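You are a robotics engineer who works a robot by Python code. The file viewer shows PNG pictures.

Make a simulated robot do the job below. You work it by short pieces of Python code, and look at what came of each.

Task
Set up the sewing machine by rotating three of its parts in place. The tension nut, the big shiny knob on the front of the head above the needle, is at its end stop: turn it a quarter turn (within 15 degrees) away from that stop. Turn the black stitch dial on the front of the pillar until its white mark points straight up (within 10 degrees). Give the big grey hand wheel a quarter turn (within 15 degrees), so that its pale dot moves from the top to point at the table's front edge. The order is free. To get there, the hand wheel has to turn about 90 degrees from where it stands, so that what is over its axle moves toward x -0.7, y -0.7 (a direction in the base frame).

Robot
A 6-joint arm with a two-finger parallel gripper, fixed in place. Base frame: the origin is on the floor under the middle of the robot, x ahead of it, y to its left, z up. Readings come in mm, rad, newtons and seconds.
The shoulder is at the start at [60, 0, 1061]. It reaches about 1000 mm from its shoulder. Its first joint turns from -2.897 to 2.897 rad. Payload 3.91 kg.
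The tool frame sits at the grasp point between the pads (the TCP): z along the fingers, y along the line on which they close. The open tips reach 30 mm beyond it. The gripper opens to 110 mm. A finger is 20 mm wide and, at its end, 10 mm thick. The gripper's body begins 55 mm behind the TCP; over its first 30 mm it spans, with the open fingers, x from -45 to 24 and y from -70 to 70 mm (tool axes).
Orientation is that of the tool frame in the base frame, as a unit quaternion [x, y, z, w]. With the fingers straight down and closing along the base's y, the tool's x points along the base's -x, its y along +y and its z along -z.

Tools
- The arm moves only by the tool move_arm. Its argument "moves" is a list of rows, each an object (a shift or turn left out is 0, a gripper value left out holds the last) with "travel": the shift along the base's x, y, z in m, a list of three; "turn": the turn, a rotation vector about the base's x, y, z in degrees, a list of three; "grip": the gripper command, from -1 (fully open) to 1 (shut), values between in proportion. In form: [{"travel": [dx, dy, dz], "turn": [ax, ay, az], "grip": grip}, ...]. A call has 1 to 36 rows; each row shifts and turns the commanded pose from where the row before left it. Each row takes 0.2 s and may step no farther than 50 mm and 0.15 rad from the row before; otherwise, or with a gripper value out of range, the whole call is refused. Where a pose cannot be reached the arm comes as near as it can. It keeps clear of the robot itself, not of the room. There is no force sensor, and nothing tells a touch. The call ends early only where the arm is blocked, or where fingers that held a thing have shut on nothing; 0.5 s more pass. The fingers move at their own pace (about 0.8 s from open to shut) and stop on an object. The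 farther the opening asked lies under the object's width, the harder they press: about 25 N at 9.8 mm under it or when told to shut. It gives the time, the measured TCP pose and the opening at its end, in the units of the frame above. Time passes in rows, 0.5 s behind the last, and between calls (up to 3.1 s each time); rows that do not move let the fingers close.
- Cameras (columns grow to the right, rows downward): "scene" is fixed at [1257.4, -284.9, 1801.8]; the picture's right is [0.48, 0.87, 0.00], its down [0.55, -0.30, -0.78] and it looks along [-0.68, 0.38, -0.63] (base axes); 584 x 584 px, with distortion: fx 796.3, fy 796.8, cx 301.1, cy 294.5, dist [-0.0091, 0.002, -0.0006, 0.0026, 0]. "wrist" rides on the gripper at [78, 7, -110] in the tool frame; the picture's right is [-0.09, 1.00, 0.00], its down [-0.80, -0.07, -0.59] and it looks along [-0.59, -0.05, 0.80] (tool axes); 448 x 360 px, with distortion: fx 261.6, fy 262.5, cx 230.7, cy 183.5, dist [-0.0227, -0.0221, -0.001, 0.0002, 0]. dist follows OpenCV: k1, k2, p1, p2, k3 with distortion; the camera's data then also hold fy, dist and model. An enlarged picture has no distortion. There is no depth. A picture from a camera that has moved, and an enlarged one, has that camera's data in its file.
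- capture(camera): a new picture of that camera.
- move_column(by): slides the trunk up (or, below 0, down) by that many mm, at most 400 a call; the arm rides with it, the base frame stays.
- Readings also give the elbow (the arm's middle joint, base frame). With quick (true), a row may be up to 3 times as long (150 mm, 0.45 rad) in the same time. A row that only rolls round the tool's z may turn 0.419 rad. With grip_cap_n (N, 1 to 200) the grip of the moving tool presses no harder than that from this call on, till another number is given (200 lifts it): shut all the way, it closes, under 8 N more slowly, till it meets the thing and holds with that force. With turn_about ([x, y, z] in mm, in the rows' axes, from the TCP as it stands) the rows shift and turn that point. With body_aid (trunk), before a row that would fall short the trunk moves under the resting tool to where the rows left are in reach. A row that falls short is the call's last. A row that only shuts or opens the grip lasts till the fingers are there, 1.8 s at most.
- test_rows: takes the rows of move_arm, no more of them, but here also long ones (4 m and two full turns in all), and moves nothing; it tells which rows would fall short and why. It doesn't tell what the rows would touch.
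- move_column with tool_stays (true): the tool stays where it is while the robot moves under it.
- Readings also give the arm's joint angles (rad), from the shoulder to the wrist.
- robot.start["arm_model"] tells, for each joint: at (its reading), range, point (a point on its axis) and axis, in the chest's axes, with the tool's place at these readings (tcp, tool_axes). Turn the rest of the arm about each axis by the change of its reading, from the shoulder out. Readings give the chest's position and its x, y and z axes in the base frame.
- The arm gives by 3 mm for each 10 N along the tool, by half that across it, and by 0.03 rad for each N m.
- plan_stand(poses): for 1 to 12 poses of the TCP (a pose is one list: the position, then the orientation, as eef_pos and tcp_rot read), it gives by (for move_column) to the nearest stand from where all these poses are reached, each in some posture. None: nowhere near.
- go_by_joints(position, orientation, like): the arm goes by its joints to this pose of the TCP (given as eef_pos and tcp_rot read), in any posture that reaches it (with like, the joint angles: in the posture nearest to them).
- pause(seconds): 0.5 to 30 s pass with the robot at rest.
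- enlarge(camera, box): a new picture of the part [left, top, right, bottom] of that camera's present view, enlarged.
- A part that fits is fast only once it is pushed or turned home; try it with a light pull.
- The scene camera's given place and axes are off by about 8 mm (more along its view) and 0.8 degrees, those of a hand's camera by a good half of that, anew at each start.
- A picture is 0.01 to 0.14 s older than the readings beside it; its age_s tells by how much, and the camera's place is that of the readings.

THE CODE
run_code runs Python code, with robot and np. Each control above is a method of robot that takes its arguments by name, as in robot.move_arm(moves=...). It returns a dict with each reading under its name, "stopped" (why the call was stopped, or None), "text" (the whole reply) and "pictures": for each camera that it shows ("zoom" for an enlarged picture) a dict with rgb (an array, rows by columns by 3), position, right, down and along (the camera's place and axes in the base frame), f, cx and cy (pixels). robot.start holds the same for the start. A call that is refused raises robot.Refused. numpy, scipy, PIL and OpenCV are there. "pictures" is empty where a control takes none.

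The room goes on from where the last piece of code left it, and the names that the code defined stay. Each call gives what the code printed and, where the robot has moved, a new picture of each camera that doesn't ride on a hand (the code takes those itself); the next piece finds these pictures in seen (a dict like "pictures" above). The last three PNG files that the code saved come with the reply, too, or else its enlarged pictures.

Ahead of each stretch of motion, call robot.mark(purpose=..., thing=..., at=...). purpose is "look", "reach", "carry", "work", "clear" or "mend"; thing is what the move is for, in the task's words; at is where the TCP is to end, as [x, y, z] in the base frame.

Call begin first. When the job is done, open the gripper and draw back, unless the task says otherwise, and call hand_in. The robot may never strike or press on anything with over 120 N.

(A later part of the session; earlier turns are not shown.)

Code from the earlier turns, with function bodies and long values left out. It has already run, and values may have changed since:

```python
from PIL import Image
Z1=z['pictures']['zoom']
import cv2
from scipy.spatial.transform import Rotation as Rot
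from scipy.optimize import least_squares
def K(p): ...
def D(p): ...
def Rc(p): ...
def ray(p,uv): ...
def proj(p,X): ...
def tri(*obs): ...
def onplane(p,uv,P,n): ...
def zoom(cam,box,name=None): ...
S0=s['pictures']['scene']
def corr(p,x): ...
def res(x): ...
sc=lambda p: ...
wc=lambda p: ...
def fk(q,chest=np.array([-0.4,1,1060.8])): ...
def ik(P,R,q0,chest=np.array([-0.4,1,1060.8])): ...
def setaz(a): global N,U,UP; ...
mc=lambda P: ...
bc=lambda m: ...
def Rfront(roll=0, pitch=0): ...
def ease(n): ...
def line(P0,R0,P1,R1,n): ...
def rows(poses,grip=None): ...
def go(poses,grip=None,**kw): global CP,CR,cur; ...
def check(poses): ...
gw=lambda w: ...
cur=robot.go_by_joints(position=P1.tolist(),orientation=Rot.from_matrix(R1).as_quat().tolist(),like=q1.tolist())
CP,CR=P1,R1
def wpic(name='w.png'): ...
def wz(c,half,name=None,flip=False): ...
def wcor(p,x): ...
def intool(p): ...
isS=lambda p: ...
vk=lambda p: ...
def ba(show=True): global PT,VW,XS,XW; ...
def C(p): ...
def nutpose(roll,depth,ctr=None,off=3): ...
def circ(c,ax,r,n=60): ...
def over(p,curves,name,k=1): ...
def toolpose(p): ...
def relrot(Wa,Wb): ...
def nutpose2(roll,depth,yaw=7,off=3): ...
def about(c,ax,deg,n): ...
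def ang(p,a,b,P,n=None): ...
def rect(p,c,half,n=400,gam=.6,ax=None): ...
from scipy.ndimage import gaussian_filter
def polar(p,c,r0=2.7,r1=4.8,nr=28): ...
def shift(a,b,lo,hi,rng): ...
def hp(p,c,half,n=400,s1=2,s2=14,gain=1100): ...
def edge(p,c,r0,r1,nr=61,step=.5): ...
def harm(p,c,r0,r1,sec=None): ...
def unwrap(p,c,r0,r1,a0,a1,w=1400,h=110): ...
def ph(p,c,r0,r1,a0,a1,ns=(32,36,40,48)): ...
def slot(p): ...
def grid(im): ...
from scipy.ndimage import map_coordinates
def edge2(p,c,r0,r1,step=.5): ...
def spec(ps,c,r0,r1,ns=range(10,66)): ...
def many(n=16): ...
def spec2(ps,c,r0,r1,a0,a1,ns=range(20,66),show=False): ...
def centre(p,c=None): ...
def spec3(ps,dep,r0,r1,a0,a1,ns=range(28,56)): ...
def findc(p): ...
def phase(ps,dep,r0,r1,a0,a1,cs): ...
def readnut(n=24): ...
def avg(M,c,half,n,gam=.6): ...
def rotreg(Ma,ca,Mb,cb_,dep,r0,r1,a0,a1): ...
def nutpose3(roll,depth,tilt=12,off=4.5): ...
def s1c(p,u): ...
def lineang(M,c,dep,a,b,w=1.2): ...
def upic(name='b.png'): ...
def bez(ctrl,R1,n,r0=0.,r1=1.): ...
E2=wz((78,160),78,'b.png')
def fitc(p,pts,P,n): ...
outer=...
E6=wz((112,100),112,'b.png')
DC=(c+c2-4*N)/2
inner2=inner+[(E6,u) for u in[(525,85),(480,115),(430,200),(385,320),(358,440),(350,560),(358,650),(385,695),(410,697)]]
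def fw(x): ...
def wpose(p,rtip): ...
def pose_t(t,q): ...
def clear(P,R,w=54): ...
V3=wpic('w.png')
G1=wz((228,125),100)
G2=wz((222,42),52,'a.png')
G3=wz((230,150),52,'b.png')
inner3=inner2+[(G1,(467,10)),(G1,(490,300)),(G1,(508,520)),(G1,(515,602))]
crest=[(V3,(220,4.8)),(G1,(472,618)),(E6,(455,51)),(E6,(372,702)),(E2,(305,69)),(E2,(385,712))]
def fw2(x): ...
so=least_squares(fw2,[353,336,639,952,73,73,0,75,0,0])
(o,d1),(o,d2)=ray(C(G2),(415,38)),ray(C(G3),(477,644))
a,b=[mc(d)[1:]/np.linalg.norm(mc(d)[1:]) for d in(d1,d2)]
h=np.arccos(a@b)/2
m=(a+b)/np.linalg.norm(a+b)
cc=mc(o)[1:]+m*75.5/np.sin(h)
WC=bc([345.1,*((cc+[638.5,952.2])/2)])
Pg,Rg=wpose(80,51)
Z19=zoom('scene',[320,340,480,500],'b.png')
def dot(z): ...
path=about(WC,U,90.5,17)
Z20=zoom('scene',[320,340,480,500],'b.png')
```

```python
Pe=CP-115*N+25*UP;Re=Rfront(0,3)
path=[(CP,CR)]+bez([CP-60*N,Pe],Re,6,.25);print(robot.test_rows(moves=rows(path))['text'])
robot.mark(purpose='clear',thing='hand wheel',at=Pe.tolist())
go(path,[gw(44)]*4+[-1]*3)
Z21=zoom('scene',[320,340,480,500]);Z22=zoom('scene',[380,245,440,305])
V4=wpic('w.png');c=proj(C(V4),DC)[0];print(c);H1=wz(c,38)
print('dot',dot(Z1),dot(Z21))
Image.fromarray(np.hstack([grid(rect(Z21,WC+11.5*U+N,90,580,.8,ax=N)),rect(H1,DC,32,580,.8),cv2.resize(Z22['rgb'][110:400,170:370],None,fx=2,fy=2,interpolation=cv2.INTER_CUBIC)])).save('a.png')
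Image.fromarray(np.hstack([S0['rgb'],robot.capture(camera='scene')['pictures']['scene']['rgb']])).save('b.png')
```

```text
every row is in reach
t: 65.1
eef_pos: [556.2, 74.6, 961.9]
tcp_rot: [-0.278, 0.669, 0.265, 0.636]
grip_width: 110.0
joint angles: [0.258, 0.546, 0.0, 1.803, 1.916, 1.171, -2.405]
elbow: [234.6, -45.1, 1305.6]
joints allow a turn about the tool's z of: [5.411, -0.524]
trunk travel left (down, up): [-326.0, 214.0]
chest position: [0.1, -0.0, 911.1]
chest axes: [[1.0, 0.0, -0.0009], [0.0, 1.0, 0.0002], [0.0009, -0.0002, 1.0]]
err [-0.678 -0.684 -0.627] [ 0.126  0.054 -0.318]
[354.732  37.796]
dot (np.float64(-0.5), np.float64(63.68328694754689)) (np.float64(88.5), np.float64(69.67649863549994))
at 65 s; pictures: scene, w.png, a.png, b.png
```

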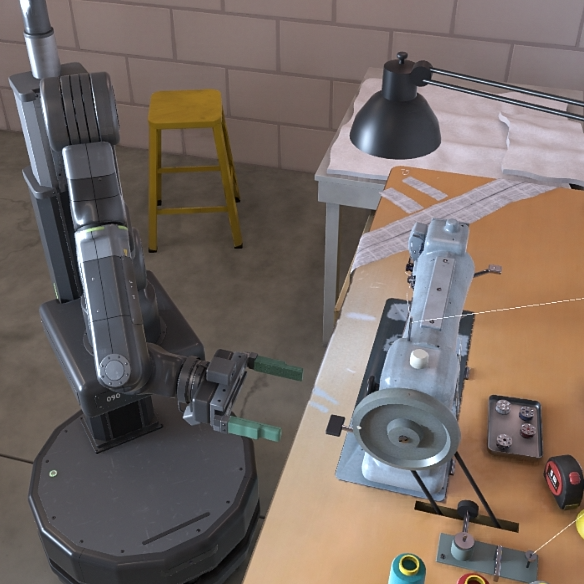

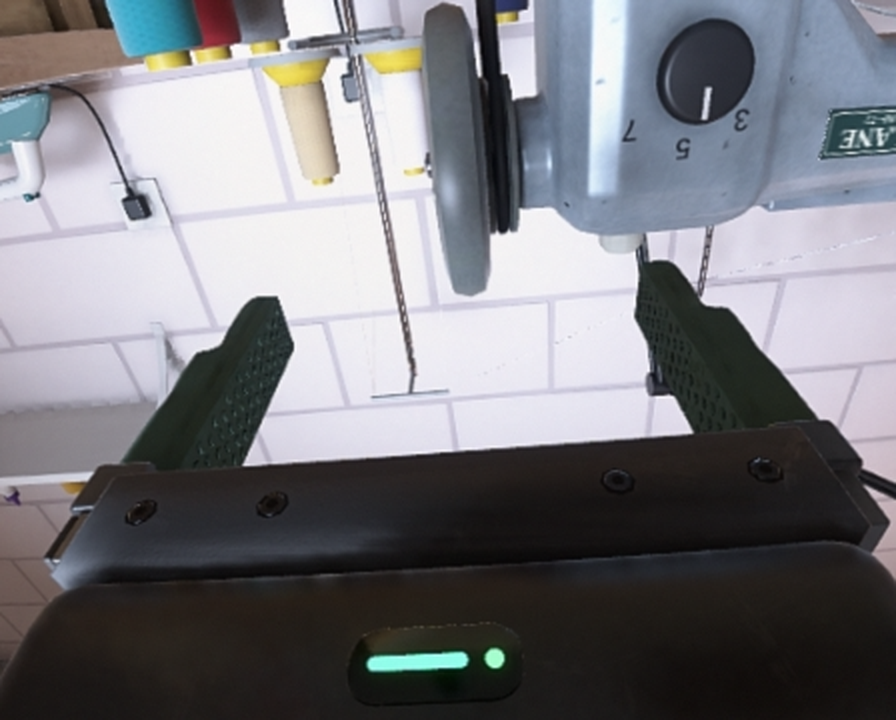

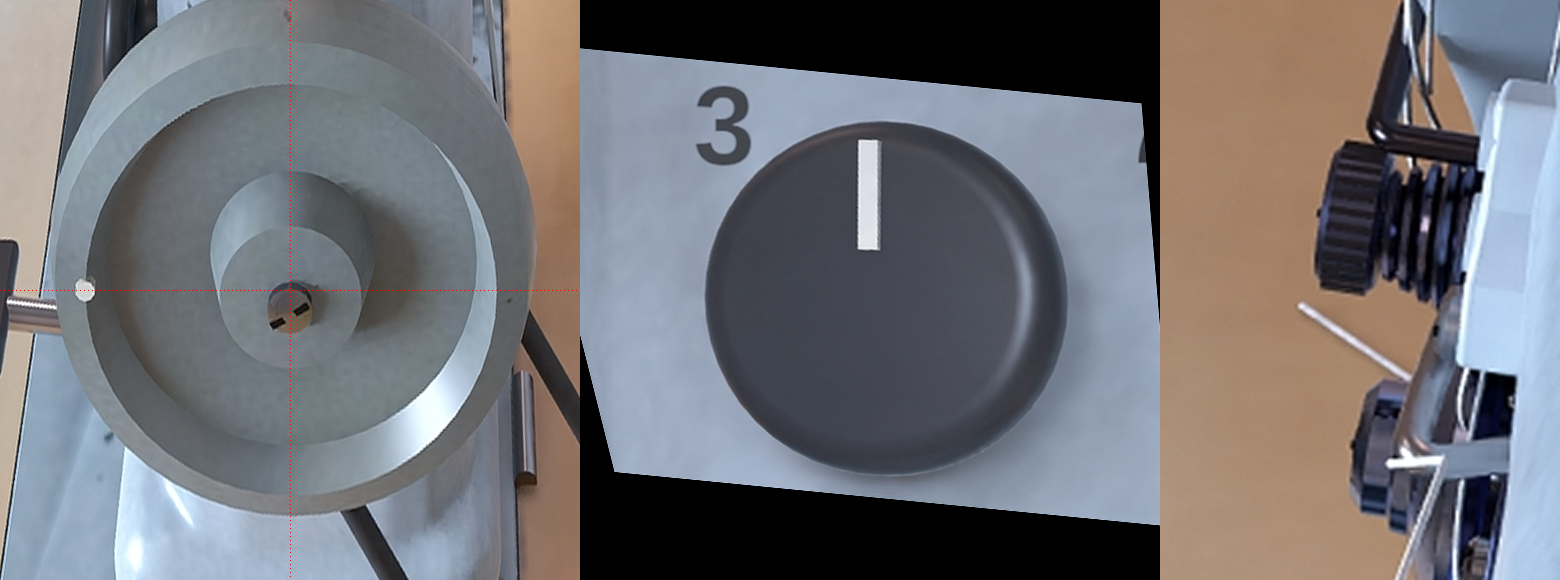

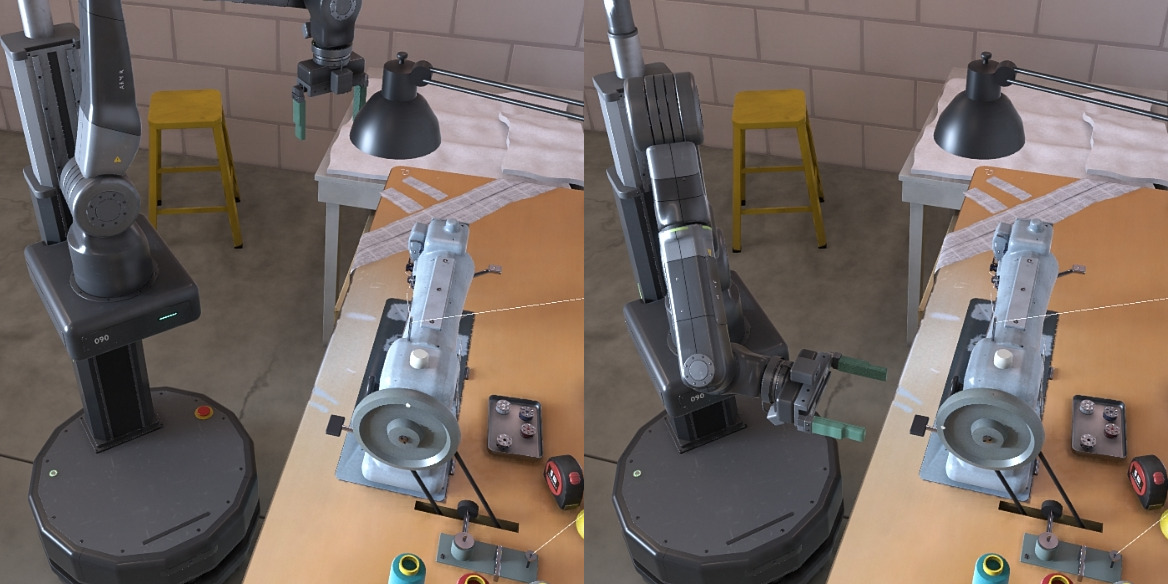

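Request:
hand_in()

```text
Handed in.
```

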